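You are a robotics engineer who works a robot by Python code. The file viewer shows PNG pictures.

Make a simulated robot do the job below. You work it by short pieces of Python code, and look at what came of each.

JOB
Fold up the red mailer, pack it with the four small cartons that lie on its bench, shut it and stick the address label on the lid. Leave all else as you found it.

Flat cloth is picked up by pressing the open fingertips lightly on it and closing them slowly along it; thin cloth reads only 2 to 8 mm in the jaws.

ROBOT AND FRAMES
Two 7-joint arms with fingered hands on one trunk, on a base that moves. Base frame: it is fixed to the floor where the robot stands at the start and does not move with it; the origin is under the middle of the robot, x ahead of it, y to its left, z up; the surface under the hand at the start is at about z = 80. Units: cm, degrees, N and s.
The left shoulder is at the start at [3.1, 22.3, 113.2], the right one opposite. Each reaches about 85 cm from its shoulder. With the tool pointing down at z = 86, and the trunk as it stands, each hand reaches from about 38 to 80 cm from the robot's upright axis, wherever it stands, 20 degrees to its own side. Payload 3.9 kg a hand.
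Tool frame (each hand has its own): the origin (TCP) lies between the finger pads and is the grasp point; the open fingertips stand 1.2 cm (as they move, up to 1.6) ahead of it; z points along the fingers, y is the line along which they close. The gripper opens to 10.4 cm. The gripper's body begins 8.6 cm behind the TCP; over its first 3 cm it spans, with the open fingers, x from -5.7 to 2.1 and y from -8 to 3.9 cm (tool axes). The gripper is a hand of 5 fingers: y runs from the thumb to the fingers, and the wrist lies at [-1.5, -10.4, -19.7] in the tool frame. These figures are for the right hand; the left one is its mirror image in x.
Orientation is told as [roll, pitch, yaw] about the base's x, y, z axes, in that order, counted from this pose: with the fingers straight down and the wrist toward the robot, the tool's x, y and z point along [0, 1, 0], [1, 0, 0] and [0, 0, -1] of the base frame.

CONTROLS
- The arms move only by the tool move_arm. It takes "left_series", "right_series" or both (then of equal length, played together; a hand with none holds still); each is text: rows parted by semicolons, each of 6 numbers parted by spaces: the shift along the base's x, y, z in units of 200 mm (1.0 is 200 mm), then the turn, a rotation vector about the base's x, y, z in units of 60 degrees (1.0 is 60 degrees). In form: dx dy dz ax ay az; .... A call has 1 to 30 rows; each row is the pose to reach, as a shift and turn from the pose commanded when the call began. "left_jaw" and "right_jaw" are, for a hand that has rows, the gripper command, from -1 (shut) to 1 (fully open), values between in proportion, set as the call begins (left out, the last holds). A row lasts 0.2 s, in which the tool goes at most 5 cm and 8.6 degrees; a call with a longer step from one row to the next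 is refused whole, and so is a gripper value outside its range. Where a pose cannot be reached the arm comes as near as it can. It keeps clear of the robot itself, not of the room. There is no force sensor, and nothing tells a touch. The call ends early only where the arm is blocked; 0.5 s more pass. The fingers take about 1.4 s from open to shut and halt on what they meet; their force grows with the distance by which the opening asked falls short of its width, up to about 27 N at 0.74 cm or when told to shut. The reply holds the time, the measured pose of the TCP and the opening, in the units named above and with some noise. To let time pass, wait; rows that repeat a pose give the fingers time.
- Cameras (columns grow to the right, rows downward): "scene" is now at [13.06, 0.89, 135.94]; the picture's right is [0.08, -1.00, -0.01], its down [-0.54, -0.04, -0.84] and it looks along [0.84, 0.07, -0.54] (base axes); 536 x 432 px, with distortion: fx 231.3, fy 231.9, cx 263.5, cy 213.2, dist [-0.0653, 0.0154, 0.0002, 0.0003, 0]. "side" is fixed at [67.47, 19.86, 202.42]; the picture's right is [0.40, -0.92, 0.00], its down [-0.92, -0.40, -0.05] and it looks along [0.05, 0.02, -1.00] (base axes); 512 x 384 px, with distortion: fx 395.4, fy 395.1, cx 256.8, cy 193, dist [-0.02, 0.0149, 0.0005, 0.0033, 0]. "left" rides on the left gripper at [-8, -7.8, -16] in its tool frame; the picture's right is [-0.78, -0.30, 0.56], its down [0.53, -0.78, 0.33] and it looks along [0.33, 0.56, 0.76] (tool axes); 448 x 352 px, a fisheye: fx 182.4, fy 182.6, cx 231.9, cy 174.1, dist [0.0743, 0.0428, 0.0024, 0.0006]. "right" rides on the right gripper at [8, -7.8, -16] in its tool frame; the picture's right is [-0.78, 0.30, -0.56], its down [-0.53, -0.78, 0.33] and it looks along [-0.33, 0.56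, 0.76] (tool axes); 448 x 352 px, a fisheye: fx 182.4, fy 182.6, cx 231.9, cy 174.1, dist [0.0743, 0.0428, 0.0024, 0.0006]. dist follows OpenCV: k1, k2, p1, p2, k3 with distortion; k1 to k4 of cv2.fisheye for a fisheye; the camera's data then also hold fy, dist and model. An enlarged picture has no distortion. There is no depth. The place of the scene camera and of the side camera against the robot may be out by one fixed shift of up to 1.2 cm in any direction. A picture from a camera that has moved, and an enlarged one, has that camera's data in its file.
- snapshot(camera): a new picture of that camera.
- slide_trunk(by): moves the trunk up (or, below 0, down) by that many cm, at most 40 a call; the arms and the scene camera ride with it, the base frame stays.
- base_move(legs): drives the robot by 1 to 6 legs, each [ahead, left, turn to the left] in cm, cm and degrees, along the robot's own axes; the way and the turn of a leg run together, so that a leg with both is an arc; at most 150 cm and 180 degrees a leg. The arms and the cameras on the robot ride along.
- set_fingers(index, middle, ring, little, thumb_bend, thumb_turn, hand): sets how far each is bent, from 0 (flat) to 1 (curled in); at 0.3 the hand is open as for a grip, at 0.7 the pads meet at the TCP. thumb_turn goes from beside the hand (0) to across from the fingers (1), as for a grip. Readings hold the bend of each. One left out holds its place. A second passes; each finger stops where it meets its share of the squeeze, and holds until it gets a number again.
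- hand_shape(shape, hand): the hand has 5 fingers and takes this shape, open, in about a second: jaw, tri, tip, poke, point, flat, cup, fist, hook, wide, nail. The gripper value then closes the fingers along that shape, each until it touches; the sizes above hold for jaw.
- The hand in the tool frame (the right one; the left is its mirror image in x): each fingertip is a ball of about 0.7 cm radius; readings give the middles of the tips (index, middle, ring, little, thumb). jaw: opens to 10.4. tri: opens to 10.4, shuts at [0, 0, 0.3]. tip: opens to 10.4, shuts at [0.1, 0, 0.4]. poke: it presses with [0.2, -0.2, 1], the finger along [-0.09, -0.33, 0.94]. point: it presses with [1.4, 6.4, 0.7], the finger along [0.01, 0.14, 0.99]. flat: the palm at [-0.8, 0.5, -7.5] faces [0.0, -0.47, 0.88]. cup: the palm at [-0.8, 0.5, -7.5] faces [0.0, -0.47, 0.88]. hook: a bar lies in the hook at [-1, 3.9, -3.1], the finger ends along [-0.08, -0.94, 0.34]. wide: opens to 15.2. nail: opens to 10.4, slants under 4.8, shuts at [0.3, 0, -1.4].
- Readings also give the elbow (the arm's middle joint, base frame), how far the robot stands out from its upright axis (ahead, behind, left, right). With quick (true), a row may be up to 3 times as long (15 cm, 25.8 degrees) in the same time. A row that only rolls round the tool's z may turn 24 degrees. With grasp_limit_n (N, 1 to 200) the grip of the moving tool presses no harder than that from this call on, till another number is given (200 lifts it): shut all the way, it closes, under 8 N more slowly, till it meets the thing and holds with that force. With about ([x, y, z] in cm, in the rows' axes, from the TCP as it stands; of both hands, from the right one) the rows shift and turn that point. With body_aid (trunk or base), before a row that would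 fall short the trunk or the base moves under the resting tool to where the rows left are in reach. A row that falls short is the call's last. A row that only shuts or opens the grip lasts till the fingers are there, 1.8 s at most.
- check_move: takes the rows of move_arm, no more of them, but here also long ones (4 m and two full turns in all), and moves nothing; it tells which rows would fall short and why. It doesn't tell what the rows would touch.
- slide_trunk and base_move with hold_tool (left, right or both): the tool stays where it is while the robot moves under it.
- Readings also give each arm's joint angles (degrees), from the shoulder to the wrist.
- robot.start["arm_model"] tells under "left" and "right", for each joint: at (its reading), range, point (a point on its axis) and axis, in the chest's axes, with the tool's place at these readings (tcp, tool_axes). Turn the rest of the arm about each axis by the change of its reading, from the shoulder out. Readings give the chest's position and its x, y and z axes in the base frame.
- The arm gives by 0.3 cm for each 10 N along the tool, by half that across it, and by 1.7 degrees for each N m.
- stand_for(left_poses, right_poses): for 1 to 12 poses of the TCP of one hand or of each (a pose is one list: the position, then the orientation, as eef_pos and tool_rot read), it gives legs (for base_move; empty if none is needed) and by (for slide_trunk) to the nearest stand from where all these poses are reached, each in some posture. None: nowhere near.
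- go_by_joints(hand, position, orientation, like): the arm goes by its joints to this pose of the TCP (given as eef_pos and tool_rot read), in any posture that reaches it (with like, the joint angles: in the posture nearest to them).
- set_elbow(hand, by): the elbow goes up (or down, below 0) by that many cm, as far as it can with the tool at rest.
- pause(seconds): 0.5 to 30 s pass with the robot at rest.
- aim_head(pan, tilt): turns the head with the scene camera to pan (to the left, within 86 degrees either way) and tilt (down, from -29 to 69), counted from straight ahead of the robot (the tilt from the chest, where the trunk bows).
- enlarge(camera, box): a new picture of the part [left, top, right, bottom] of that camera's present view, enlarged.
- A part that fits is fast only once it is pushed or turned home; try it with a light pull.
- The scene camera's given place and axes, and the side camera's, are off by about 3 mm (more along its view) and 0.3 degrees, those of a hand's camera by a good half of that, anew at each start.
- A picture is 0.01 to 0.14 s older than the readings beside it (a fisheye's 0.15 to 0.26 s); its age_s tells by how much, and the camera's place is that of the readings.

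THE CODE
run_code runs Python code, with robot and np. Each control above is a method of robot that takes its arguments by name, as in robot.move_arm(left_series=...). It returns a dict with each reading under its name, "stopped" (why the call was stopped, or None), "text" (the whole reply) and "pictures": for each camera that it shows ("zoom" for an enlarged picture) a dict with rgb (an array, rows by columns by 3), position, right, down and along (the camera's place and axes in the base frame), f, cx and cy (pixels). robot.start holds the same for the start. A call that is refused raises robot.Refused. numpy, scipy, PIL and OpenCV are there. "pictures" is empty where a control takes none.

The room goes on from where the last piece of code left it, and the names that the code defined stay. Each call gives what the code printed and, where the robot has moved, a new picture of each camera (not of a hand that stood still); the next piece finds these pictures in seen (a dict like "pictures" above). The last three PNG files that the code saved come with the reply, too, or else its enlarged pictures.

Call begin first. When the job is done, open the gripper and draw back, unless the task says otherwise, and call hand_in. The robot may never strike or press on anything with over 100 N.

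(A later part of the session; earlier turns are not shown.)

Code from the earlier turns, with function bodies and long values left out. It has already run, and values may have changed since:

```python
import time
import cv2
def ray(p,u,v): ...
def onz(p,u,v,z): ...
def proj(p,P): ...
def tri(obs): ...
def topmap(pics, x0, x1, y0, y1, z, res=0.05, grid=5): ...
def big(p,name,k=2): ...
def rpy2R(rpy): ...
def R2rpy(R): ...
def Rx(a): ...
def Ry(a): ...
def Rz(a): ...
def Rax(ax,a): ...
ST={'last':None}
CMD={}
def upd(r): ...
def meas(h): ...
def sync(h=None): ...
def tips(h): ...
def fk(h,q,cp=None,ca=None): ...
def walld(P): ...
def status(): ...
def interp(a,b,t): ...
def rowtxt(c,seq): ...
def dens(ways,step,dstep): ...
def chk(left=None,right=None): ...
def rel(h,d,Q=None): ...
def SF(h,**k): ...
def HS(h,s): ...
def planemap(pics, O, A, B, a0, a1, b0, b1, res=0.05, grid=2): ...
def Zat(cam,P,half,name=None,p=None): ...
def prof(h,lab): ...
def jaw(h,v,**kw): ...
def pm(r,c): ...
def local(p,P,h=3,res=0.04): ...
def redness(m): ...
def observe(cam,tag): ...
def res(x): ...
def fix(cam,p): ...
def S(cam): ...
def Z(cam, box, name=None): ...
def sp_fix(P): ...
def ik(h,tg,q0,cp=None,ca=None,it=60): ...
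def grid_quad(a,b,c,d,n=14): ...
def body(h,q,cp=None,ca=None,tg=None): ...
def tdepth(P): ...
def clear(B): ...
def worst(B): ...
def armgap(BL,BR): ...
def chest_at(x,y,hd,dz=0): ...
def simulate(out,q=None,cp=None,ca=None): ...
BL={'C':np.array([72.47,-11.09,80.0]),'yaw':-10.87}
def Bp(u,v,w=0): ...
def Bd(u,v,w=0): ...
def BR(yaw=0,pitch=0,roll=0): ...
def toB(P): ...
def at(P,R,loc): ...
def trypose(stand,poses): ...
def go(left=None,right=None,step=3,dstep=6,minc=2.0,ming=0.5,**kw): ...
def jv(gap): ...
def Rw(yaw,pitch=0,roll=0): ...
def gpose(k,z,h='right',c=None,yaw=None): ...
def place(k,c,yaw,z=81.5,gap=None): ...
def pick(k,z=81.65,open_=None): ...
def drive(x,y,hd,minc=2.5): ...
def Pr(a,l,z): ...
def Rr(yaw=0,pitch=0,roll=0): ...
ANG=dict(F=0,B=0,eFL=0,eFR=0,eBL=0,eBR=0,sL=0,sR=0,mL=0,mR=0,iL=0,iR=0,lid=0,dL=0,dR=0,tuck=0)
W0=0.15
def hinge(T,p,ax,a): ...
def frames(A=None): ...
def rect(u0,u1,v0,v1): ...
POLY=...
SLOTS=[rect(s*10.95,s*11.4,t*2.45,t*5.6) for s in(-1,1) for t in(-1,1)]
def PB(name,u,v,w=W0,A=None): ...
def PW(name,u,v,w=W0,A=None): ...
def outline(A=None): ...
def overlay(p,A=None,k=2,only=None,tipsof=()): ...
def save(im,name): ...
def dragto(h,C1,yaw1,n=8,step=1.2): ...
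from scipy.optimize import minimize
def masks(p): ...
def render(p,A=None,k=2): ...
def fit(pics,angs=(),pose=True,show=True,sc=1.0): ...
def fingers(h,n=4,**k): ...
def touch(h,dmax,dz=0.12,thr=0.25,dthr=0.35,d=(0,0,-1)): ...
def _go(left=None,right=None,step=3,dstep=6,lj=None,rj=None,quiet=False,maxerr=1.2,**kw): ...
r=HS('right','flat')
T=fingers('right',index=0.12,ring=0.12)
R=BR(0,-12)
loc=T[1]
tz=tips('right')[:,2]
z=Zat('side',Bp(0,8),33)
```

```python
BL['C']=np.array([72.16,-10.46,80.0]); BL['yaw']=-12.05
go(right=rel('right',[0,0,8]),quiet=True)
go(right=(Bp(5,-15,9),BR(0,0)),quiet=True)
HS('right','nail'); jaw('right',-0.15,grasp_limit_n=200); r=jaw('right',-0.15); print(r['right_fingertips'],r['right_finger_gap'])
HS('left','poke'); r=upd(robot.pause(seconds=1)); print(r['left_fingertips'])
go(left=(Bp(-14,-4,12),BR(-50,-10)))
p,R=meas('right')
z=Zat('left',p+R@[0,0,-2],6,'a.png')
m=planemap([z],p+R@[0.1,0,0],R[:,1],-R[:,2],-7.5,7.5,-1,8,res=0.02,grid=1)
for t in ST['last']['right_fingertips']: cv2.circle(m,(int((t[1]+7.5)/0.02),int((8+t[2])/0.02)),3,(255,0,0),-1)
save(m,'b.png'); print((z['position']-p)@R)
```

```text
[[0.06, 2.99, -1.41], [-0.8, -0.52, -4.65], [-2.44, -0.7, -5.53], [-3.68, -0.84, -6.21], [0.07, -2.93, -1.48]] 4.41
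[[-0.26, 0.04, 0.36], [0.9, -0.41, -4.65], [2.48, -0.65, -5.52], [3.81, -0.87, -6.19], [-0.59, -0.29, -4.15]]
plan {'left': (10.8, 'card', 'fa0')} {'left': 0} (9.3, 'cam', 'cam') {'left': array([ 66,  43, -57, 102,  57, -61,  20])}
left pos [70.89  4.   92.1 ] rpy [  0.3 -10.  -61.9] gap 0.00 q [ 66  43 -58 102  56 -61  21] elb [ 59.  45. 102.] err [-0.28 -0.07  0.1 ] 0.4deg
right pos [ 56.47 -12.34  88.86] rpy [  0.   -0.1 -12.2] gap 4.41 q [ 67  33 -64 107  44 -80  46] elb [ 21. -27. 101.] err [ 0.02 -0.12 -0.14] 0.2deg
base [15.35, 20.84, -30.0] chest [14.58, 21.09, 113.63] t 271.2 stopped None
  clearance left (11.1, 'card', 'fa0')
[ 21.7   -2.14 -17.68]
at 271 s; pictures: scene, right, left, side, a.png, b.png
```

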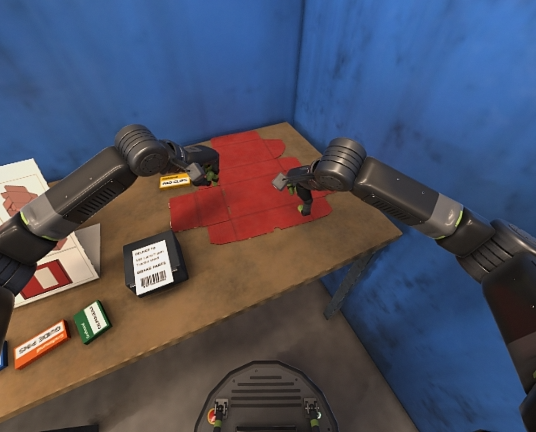

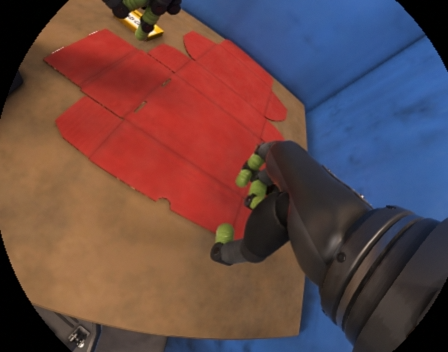

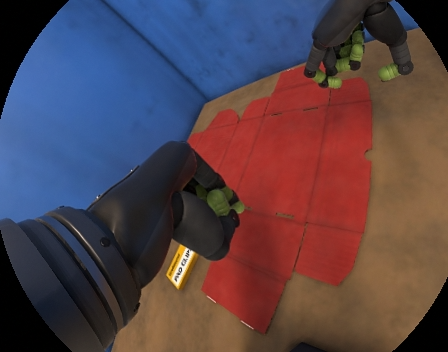

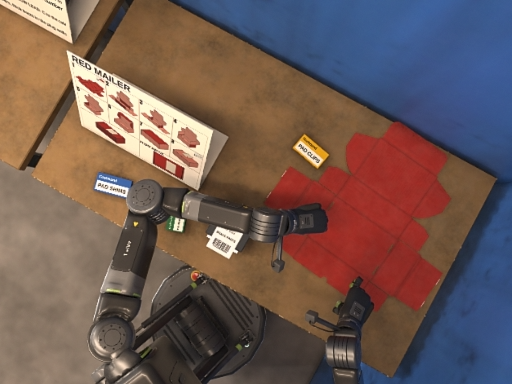

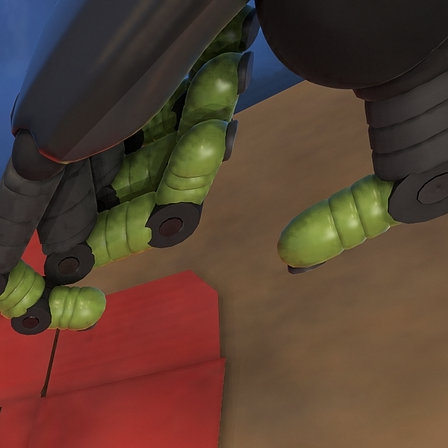

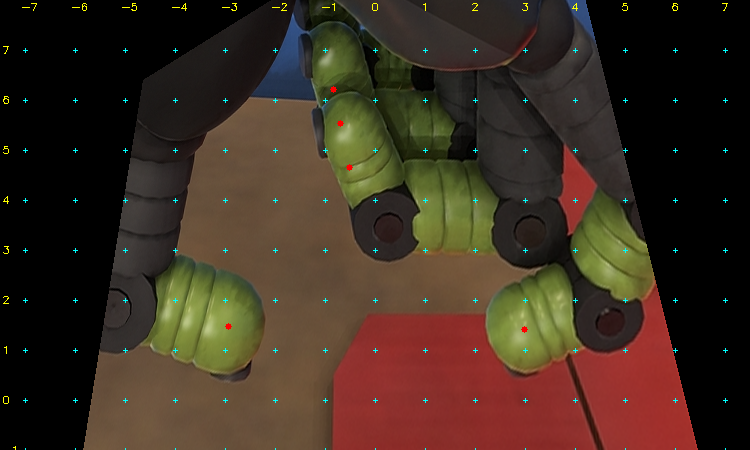

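```python
def tl(h,i): return np.array(ST['last'][h+'_fingertips'][i])
def tp(h,i,P,R): return at(P,R,tl(h,i))
RL=BR(-50,-10)
go(left=tp('left',0,Bp(-7,2,5),RL),quiet=True)
go(left=tp('left',0,Bp(-7,2,1.45),RL),step=1.5,quiet=True)
touch('left',1.0,dz=0.12,thr=0.15)
RR=BR(0,-6)
go(right=tp('right',4,Bp(5,-17.3,4),RR),quiet=True)
go(right=tp('right',4,Bp(5,-17.3,1.4),RR),step=1.5,quiet=True)
touch('right',1.0,dz=0.1,thr=0.1,dthr=0.2)
status()
Zat('left',tips('right')[4]+Bd(0,2,0),5,'a.png'); Zat('right',tips('right')[4]+Bd(0,2,0),4,'b.png')
```

```text
cmd z 81.54 err 0.07 tipz [81.52 86.24 87.07 87.69 85.76] defl [0. 0. 0. 0. 0.]
  cmd z 81.42 err 0.06 tipz [81.39 86.11 86.94 87.56 85.63] defl [0. 0. 0. 0. 0.]
  cmd z 81.30 err 0.02 tipz [81.23 85.95 86.78 87.4  85.47] defl [0. 0. 0. 0. 0.]
  cmd z 81.18 err 0.02 tipz [81.11 85.83 86.66 87.28 85.35] defl [0. 0. 0. 0. 0.]
  cmd z 81.06 err 0.14 tipz [81.11 85.83 86.65 87.27 85.35] defl [0. 0. 0. 0. 0.]
  cmd z 80.94 err 0.23 tipz [81.08 85.79 86.61 87.24 85.32] defl [0. 0. 0. 0. 0.]
  cmd z 80.13 err 0.01 tipz [81.97 84.83 85.7  86.37 81.43] defl [0. 0. 0. 0. 0.]
  cmd z 80.03 err 0.13 tipz [81.99 84.85 85.72 86.39 81.45] defl [0. 0. 0. 0. 0.]
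left pos [75.5  -3.86 81.31] rpy [  0.2 -10.3 -62. ] gap 0.00 q [ 62  26 -62  74  51 -47  10] elb [58. 37. 98.] err [-0.16  0.04  0.37] 0.4deg
right pos [ 57.02 -12.74  80.28] rpy [ -0.3  -6.  -12.2] gap 4.40 q [ 56  34 -67 104  28 -66  49] elb [ 18. -26.  96.] err [-0.16 -0.29  0.25] 0.3deg
base [15.35, 20.84, -30.0] chest [14.53, 21.03, 113.38] t 280.1 stopped None
at 280 s; pictures: scene, right, left, side, a.png, b.png
```

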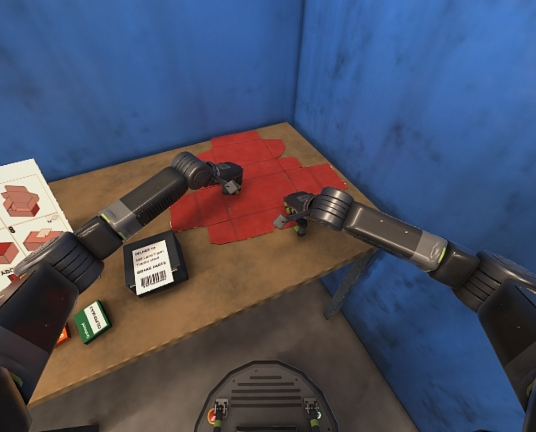

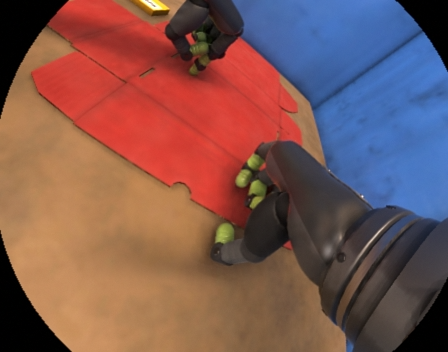

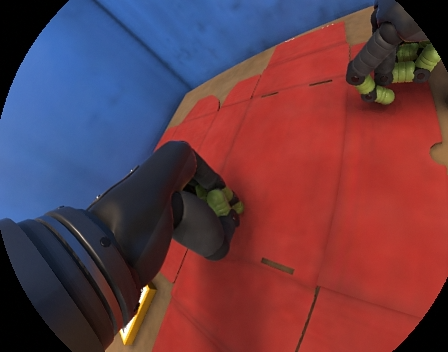

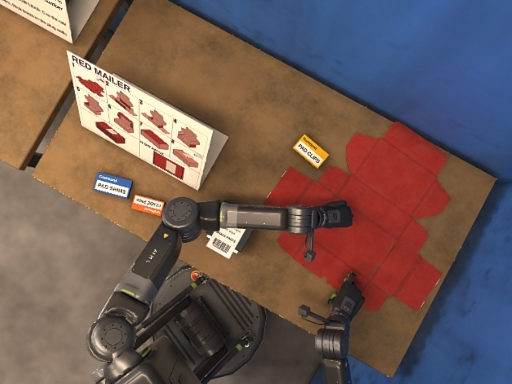

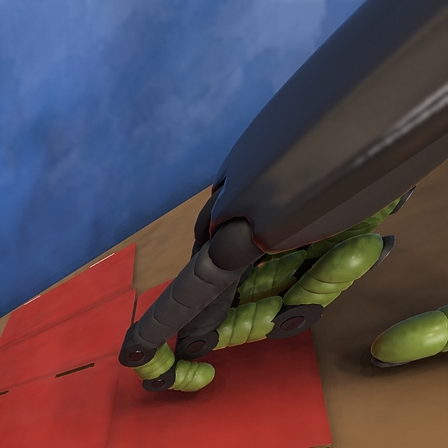

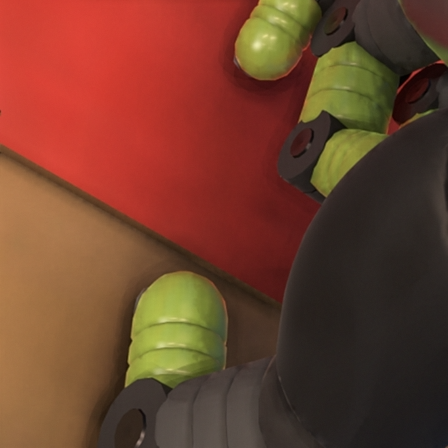

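```python
touch('right',0.9,dz=0.15,thr=0.2,dthr=0.2)
ims=[]
for i in range(4):
    go(right=rel('right',Bd(0,0.5,0)),step=0.25,quiet=True)
    print(toB(tips('right')[4]),meas('right')[0]-CMD['right'][0],ST['last']['right_fingertips'][4])
    ims.append(np.vstack([Zat('left',tips('right')[4]+Bd(0,2,0),4)['rgb'],Zat('right',tips('right')[4]+Bd(0,1,0),4)['rgb']]))
save(cv2.resize(np.hstack(ims),None,fx=0.75,fy=0.75),'a.png')
```

```text
cmd z 79.88 err -0.07 tipz [81.64 84.5  85.37 86.04 81.1 ] defl [0. 0. 0. 0. 0.]
  cmd z 79.73 err -0.14 tipz [81.42 84.28 85.15 85.82 80.88] defl [0. 0. 0. 0. 0.]
  cmd z 79.58 err -0.12 tipz [81.29 84.16 85.02 85.69 80.75] defl [0. 0. 0. 0. 0.]
  cmd z 79.43 err 0.08 tipz [81.34 84.21 85.07 85.74 80.8 ] defl [0. 0. 0. 0. 0.]
  cmd z 79.28 err 0.21 tipz [81.32 84.19 85.05 85.72 80.78] defl [0. 0. 0. 0. 0.]
[  5.01 -16.93   0.84] [-0.07 -0.14  0.39] [0.21, -3.02, -1.48]
[  5.05 -16.32   0.73] [-0.03 -0.07  0.19] [0.09, -2.93, -1.56]
[  5.11 -16.05   0.79] [-0.17 -0.1   0.25] [0.08, -3.03, -1.57]
[  5.26 -15.62   0.8 ] [-0.23 -0.21  0.42] [0.05, -3.08, -1.41]
at 287 s; pictures: scene, right, side, a.png
```

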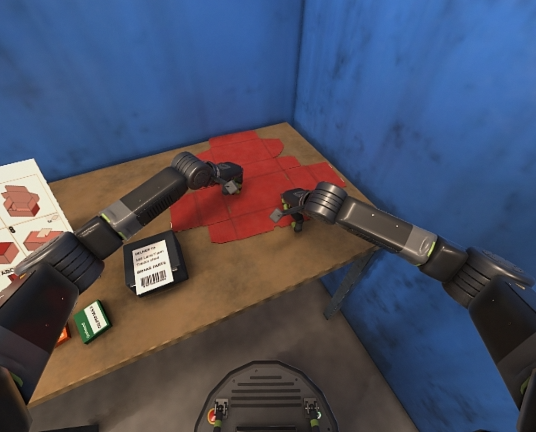

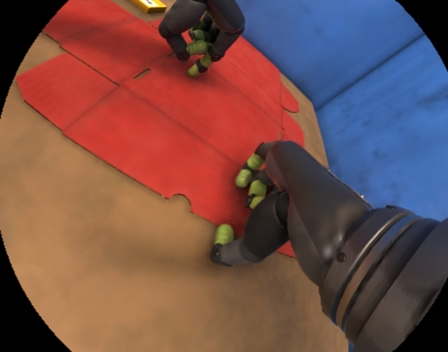

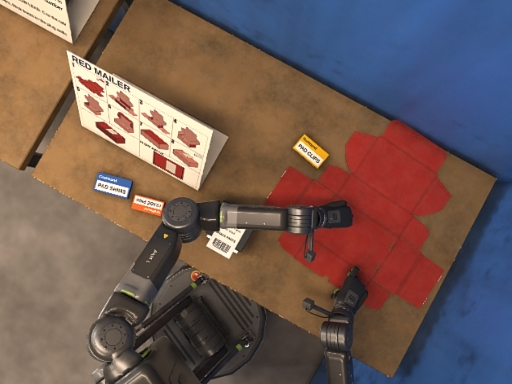

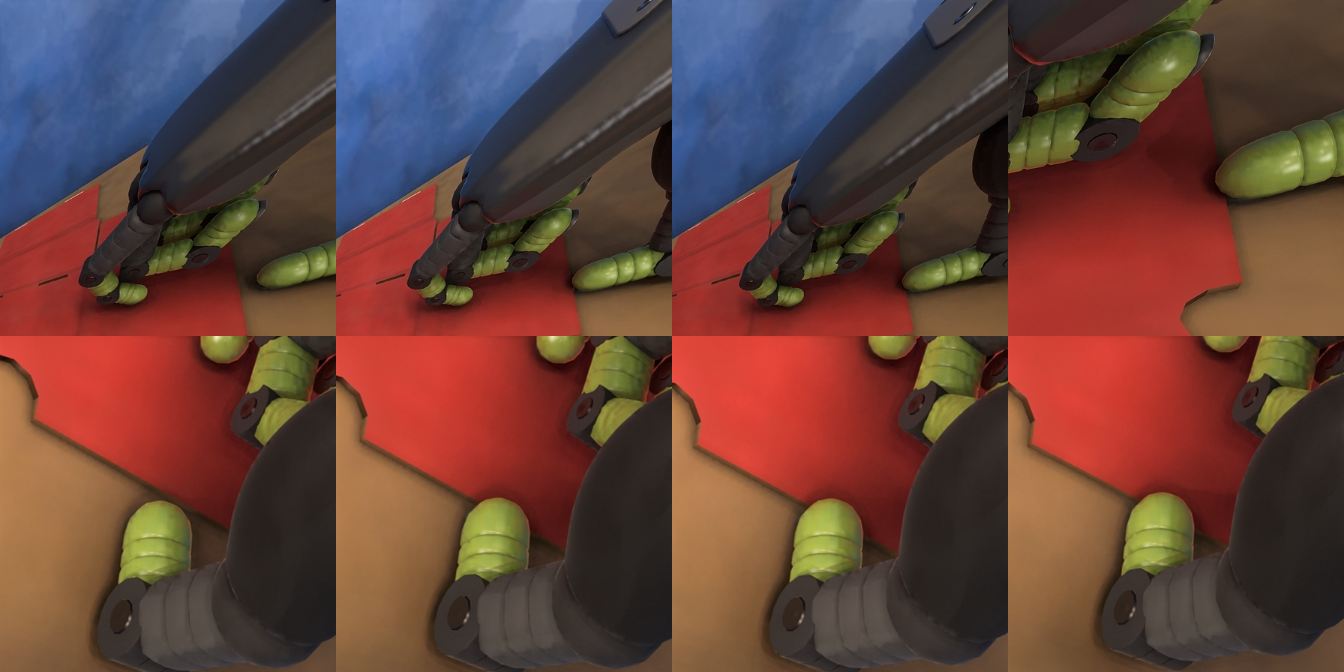

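```python
def two(P,half=4):
    return np.vstack([Zat('left',P,half)['rgb'],Zat('right',P,half)['rgb']])
z0=Zat('right',Bp(0,-12),9); 
ims=[]
for i,(dv,dw) in enumerate([(0,0.45),(0.03,0.4),(0.08,0.5),(0.15,0.7)]):
    go(right=rel('right',Bd(0,dv,dw)),step=0.2,quiet=True)
    print(toB(tips('right')[4]),meas('right')[0]-CMD['right'][0],ST['last']['right_fingertips'][4])
    ims.append(two(Bp(5,-14,0.8)))
save(cv2.resize(np.hstack(ims),None,fx=0.75,fy=0.75),'a.png')
save(overlay(z0),'b.png')
```

```text
[  5.29 -15.67   0.73] [-0.38 -0.23 -0.06] [0.08, -2.99, -1.37]
[  5.4  -15.56   1.2 ] [-0.4  -0.35 -0.17] [0.09, -2.9, -1.55]
[  5.33 -15.51   1.51] [-0.32 -0.32 -0.31] [0.11, -3.01, -1.51]
[  5.09 -15.5    2.29] [-0.4  -0.05 -0.23] [0.11, -3.01, -1.51]
at 292 s; pictures: scene, right, side, a.png, b.png
```

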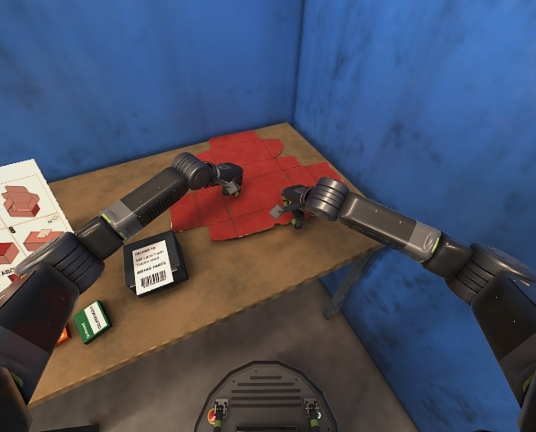

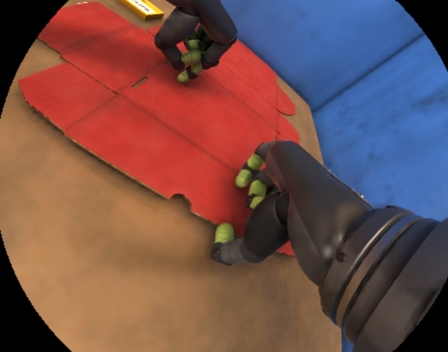

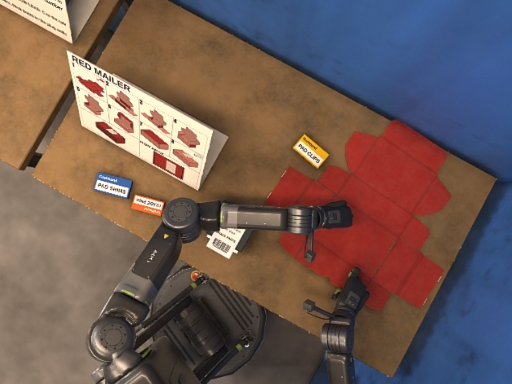

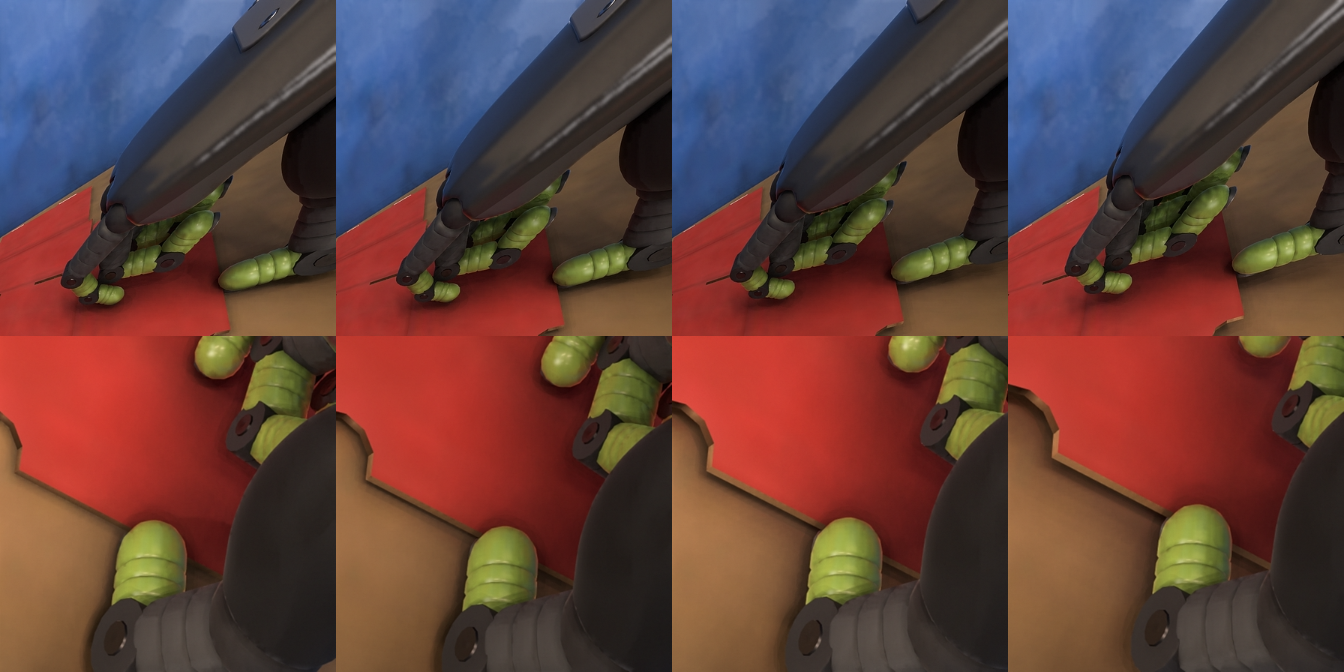

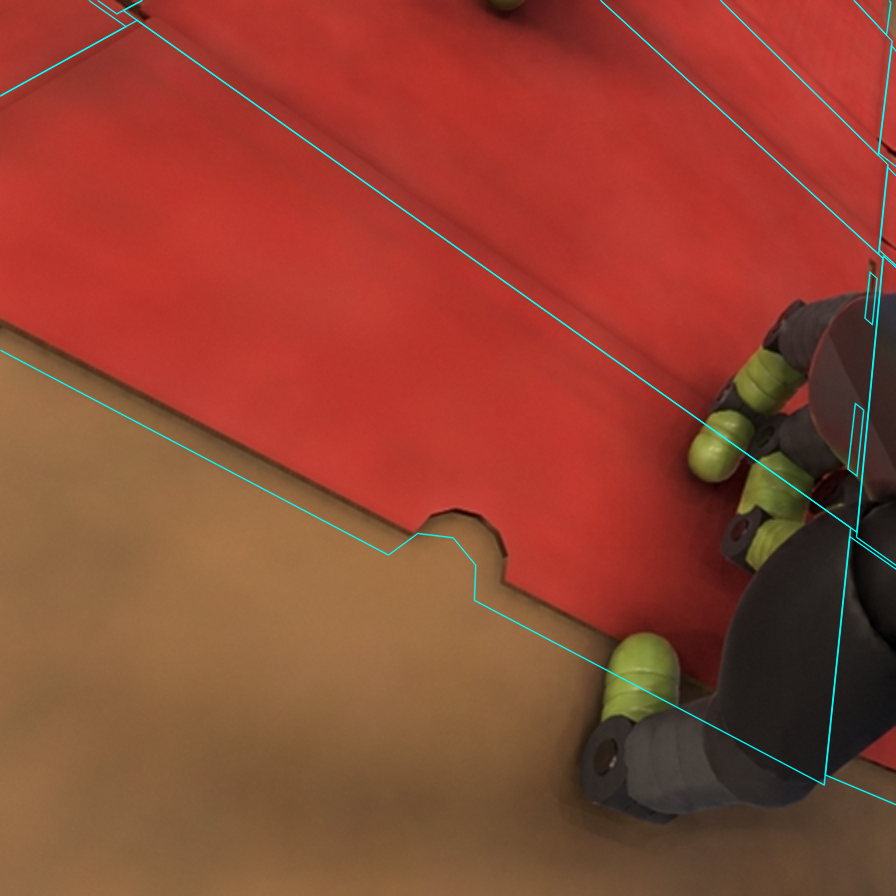

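```python
def render(p,A=None,k=1):
    h,w=p['rgb'].shape[:2]; im=np.zeros((h,w),np.uint8)
    for n,P in outline(A).items():
        if n.startswith('slot'): continue
        d=(P-p['position'])@p['along']
        if d.min()<1: continue
        cv2.fillPoly(im,[np.round(proj(p,P)*16).astype(np.int32)],255,cv2.LINE_AA,4)
    return im
def fit(pics,angs=(),pose=True,show=True,sc=1.0):
    Wt=[]
    for p in pics:
        red,bg=masks(p); Wt.append(((bg.astype(np.float32)-red)/255,red.sum()))
    C0=BL['C'].copy(); y0=BL['yaw']; A0=dict(ANG)
    def setx(x):
        i=0
        if pose: BL['C']=C0+[x[0],x[1],0]; BL['yaw']=y0+x[2]*3; i=3
        for j,a in enumerate(angs): ANG[a]=A0[a]+x[i+j]*8
    def cost(x):
        setx(x); c=0; O=outline()
        for p,(w,n) in zip(pics,Wt):
            im=np.zeros(w.shape,np.uint8)
            for nm,P in O.items():
                if nm[:4]=='slot' or ((P-p['position'])@p['along']).min()<1: continue
                cv2.fillPoly(im,[np.round(proj(p,P)*16).astype(np.int32)],255,cv2.LINE_8,4)
            c+=n+float((w*im).sum())
        return c
    n=(3 if pose else 0)+len(angs); x=np.zeros(n); c0=cost(x)
    for s in (1.0*sc,0.3):
        r=minimize(cost,x,method='Nelder-Mead',options=dict(initial_simplex=np.vstack([x,x+np.eye(n)*s]),xatol=0.03,fatol=4,maxfev=80*n)); x=r.x
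    setx(x)
    if show: print('fit',BL['C'][:2],'yaw %.2f'%BL['yaw'],{a:round(float(ANG[a]),1) for a in angs},'cost %d->%d'%(c0,r.fun))
def outline(A=None):
    T=frames(A); out={}; Q=Rz(BL['yaw'])@np.array([[0,1,0],[-1,0,0],[0,0,1.]])
    for k,P in POLY.items():
        P=np.array(P); H=np.c_[P,np.full(len(P),W0),np.ones(len(P))]@T[k].T
        out[k]=H[:,:3]@Q.T+BL['C']
    for i,P in enumerate(SLOTS): out['slot%d'%i]=np.c_[np.array(P),np.full(4,0.3)]@Q.T+BL['C']
    return out
t=time.time()
zs=Zat('side',Bp(0,8),33); zh=Zat('scene',Bp(0,0),24); zr=Zat('right',Bp(-6,-10),12)
fit([zs,zh,zr],['F']); print(time.time()-t)
save(overlay(zh),'a.png'); save(overlay(zr),'b.png'); print(toB(tips('right')), toB(tips('left'))[0]); status()
```

```text
fit [ 72.81 -10.62] yaw -11.05 {'F': 10.0} cost 24452->9635
12.048152923583984
[[  4.95 -10.29   2.81]
 [  5.73 -14.13   5.67]
 [  7.36 -14.43   6.54]
 [  8.59 -14.66   7.2 ]
 [  4.79 -16.26   2.29]] [-7.54  0.65  1.06]
left pos [75.6  -3.88 81.16] rpy [  0.3 -10.1 -62. ] gap 0.00 q [ 62  26 -62  74  51 -47  10] elb [58. 37. 98.] err [-0.06  0.02  0.22] 0.3deg
right pos [ 58.99 -12.97  81.1 ] rpy [ -0.2  -5.9 -12.1] gap 4.41 q [ 59  32 -68 100  30 -66  48] elb [ 20. -26.  97.] err [-0.4  -0.05 -0.23] 0.2deg
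base [15.34, 20.84, -30.0] chest [14.52, 21.06, 113.33] t 292.1 stopped None
at 292 s; pictures: a.png, b.png
```

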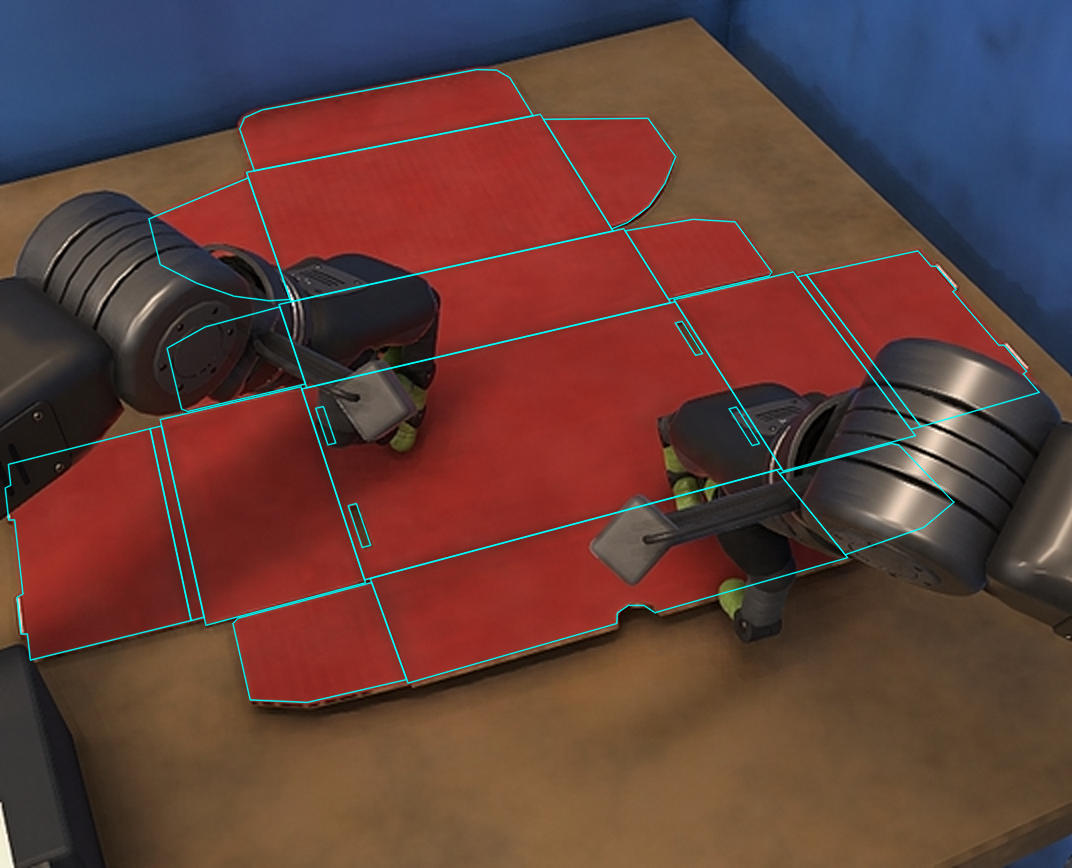

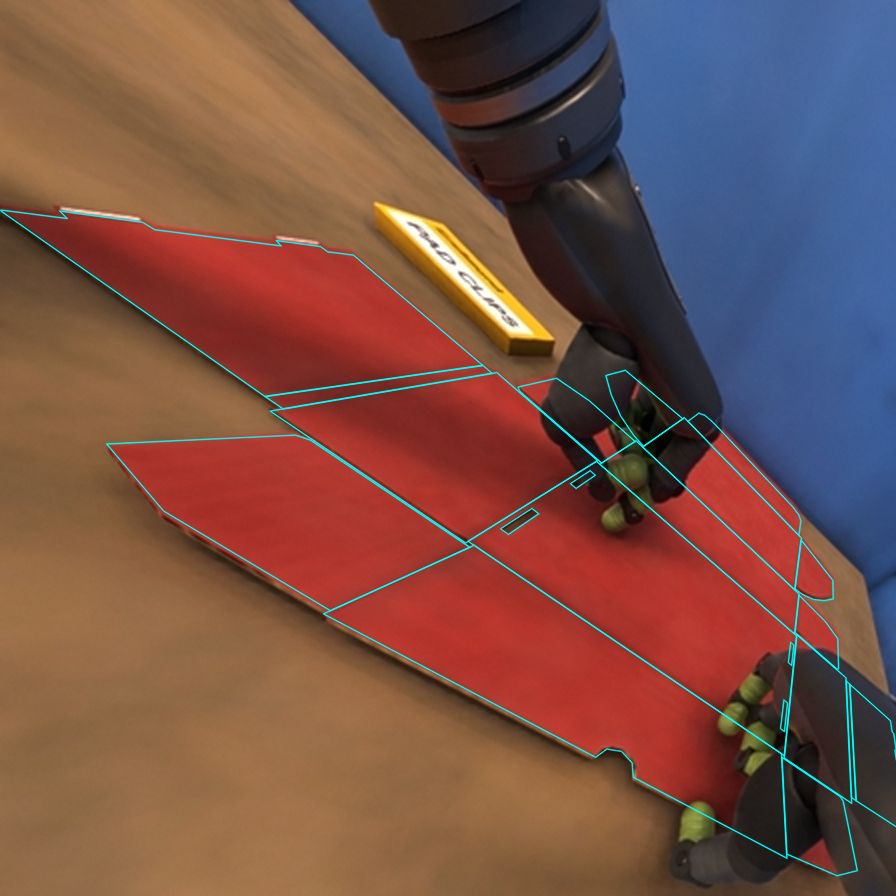

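```python
def edgeF(th,r=8.1,n=0): 
    t=np.radians(th); return np.array([-7.65-r*np.cos(t)-n*np.sin(t),0.15+r*np.sin(t)-n*np.cos(t)])
ws=[]
for th in range(14,46,4):
    v,w=edgeF(th,7.75)+[-0.63,0.73]
    ws.append(tp('right',4,Bp(4.7,v,w),RR))
go(right=ws,step=0.5)
print(toB(tips('right')))
zh=Zat('scene',Bp(0,-6),18); zr=Zat('right',Bp(-3,-11,3),12)
ANG['F']=45; fit([zh,zr],['F'],pose=False)
save(overlay(zh),'a.png'); save(two(Bp(5,-13,6),5),'b.png')
```

```text
plan {'right': (6.8, 'table', 'h2')} {'right': 0} (6.0, 'cam', 'cam') {'right': array([ 64,  29, -66,  97,  35, -69,  45])}
left pos [75.44 -3.9  81.16] rpy [  0.3 -10.1 -62. ] gap 0.00 q [ 62  26 -62  74  51 -47  10] elb [58. 37. 98.] err [-0.22  0.    0.22] 0.3deg
right pos [ 60.73 -13.42  85.01] rpy [ -0.2  -5.9 -12.1] gap 4.41 q [ 63  30 -65  98  35 -69  45] elb [ 22. -26.  99.] err [-0.46 -0.12  0.13] 0.2deg
base [15.34, 20.84, -30.0] chest [14.47, 21.12, 113.33] t 295.5 stopped None
  clearance right (8.4, 'wall', 'elbow')
[[  5.05  -8.49   6.72]
 [  5.83 -12.33   9.58]
 [  7.46 -12.63  10.45]
 [  8.7  -12.87  11.11]
 [  4.89 -14.47   6.2 ]]
fit [ 72.81 -10.62] yaw -11.05 {'F': 40.7} cost 18167->11487
at 296 s; pictures: scene, right, side, a.png, b.png
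```

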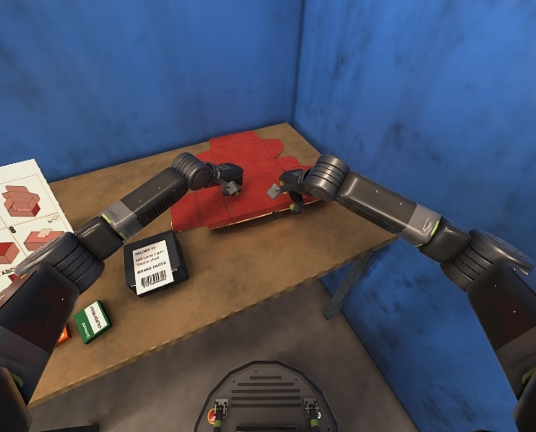

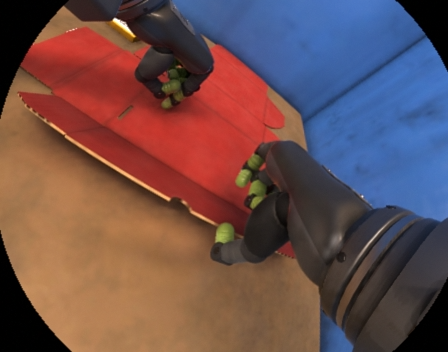

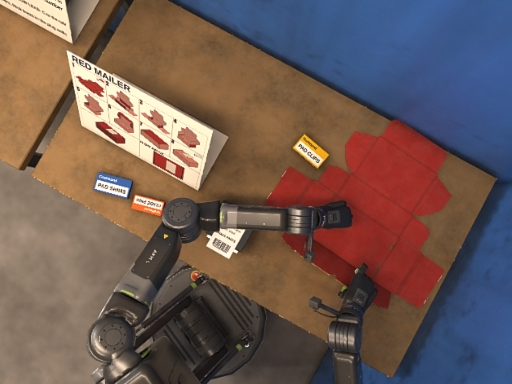

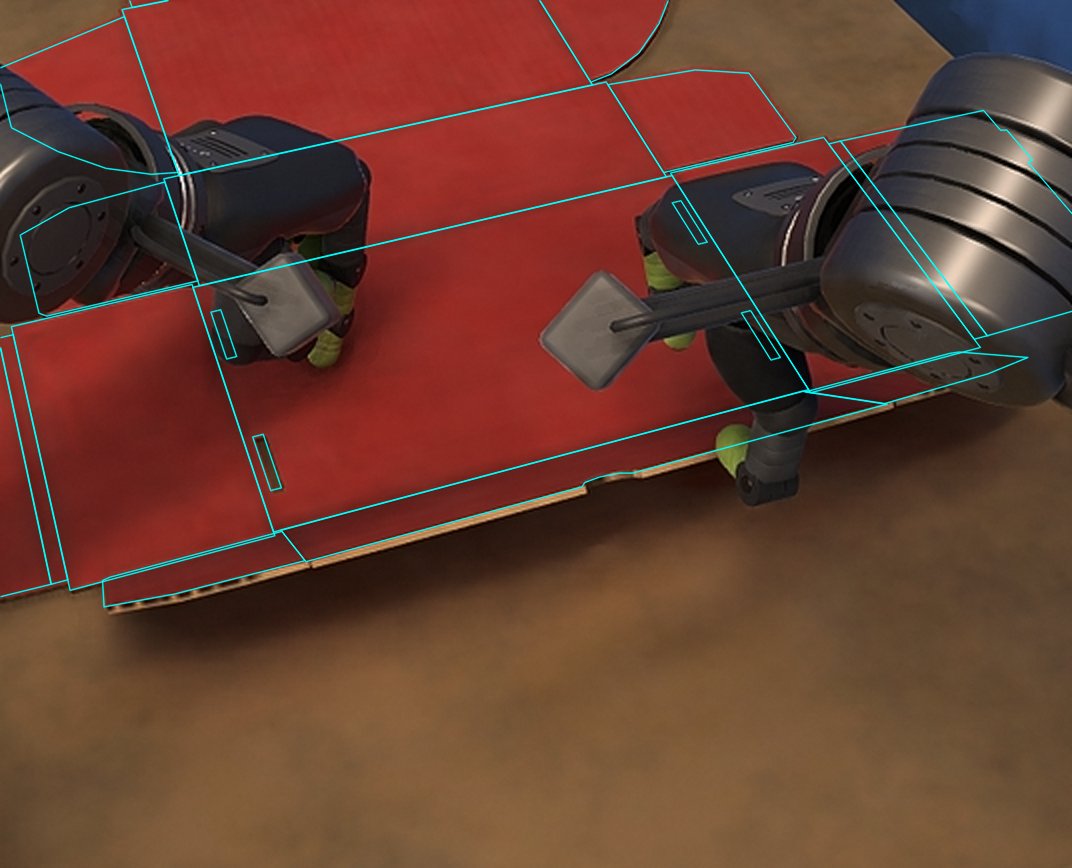

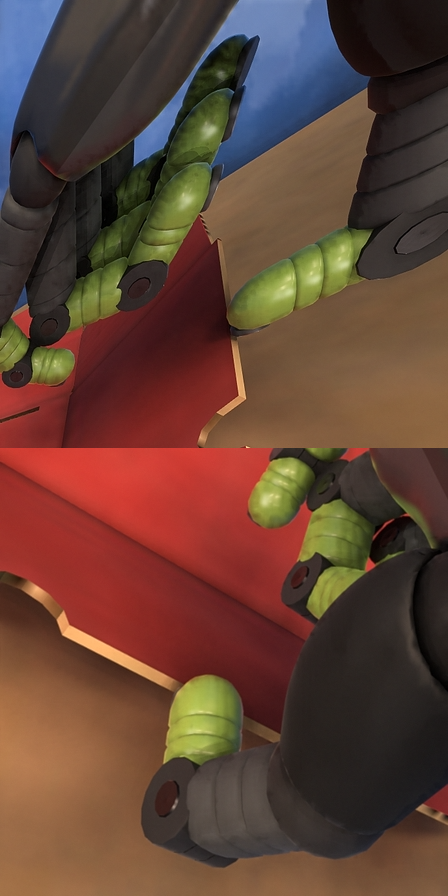

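```python
go(right=rel('right',Bd(0,-2.0,0.3)),step=0.5,quiet=True); upd(robot.pause(seconds=1))
zh=Zat('scene',Bp(0,-6),18); zr=Zat('right',Bp(-3,-11,3),12)
ANG['F']=25; fit([zh,zr],['F'],pose=False,sc=2)
save(overlay(zh),'a.png'); print(toB(tips('right')))
```

```text
fit [ 72.81 -10.62] yaw -11.05 {'F': 16.1} cost 21440->10386
[[  4.94 -10.07   6.85]
 [  5.72 -13.93   9.68]
 [  7.36 -14.24  10.54]
 [  8.59 -14.48  11.2 ]
 [  4.77 -16.04   6.29]]
at 299 s; pictures: scene, right, side, a.png
```

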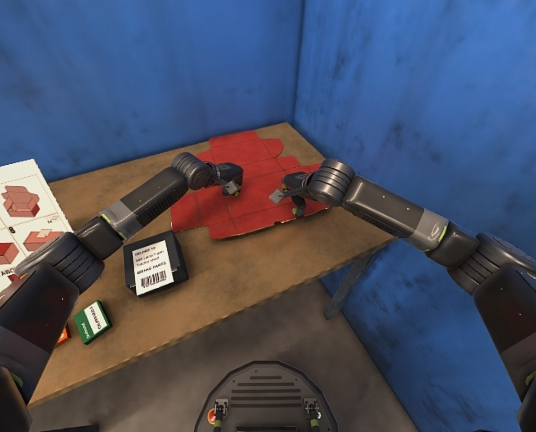

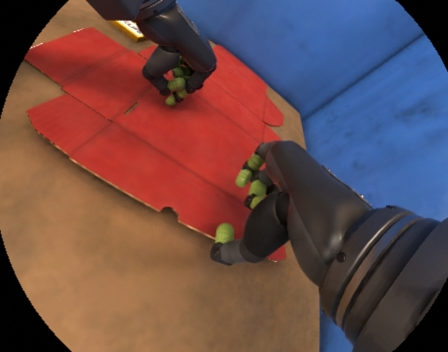

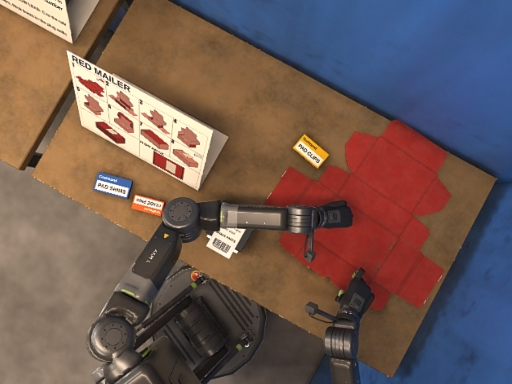

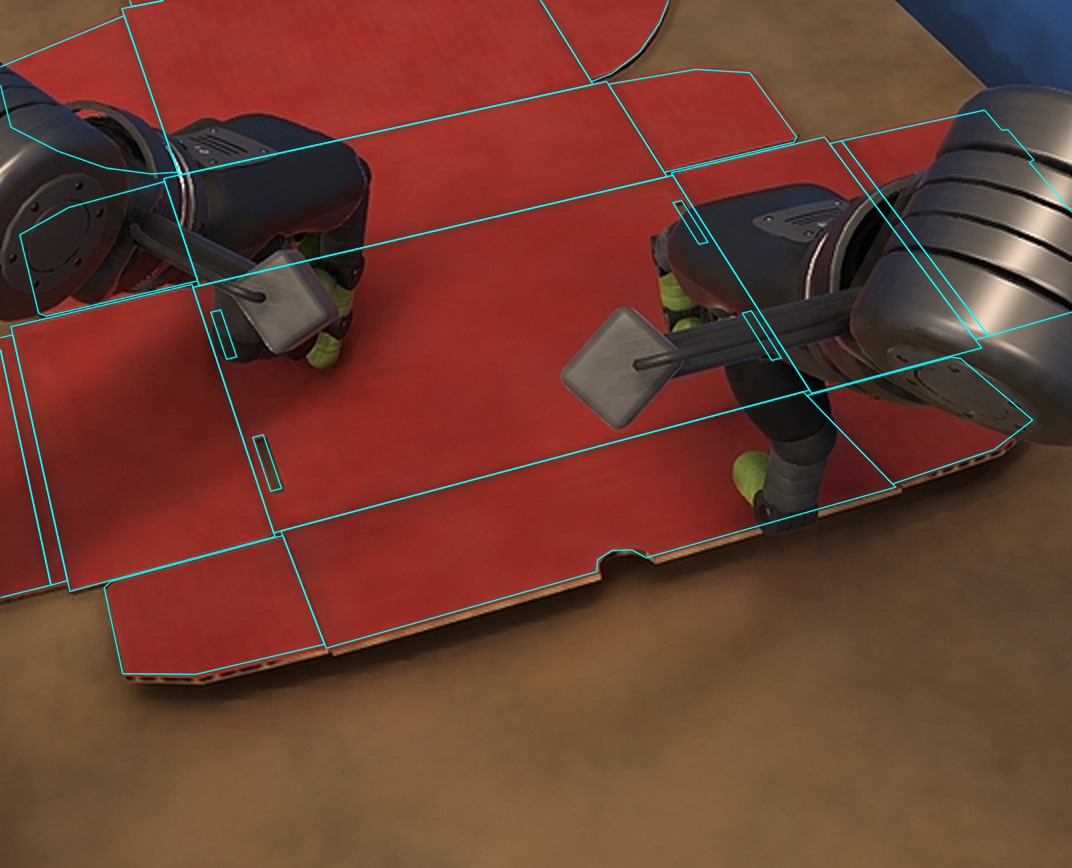

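```python
def hold(h,u,v,R,press=0.3,wc=1.1,up=3,i=0):
    go(**{h:tp(h,i,Bp(u,v,wc+up),R)},quiet=True)
    go(**{h:[tp(h,i,Bp(u,v,wc+0.5),R),tp(h,i,Bp(u,v,wc),R),tp(h,i,Bp(u,v,wc-press),R)]},step=1.0,quiet=True)
    print('hold',h,toB(tips(h)[i]),'err',meas(h)[0]-CMD[h][0])
go(left=rel('left',[0,0,3]),quiet=True)
RL=BR(-62,-8)
hold('left',-7.5,5.5,RL,press=0.35)
RR=BR(0,-8)
go(right=[tp('right',4,Bp(4.7,-17.8,5),RR),tp('right',4,Bp(4.7,-17.6,1.1),RR),tp('right',4,Bp(4.7,-14.9,1.05),RR)],step=0.8,quiet=True)
ws=[tp('right',4,Bp(4.7,*edgeF(th,7.0,0.9)),RR) for th in range(20,91,5)]
go(right=ws,step=0.7); print(toB(tips('right')))
zh=Zat('scene',Bp(0,-4),20); zs=Zat('side',Bp(0,0),25)
ANG['F']=90; fit([zh,zs],['F'],pose=True)
save(overlay(zh),'a.png'); save(overlay(zs),'b.png')
```

```text
hold left [-7.69  5.49  1.16] err [-0.13 -0.04  0.49]
plan {'right': (5.9, 'table', 'h2')} {'right': 0} (8.2, 'cam', 'cam') {'right': array([ 67,  23, -65,  84,  37, -63,  39])}
left pos [79.96 -4.33 81.69] rpy [  0.   -8.7 -73. ] gap 0.00 q [ 68  20 -60  52  76 -48 -25] elb [ 59.  32. 100.] err [-0.   -0.26  0.74] 0.7deg
right pos [ 66.52 -14.33  86.17] rpy [  0.   -8.  -11.2] gap 4.38 q [ 67  24 -65  85  37 -64  40] elb [ 25. -24. 100.] err [-0.11 -0.02  0.1 ] 0.1deg
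base [15.35, 20.84, -30.0] chest [14.44, 21.12, 113.34] t 308.4 stopped None
  clearance right (10.5, 'wall', 'elbow')
[[ 4.8  -2.7   7.98]
 [ 5.65 -6.63 10.7 ]
 [ 7.29 -6.94 11.55]
 [ 8.53 -7.17 12.2 ]
 [ 4.73 -8.66  7.25]]
fit [ 73.01 -10.83] yaw -10.88 {'F': 97.1} cost 21809->21045
at 308 s; pictures: scene, right, left, side, a.png, b.png
```

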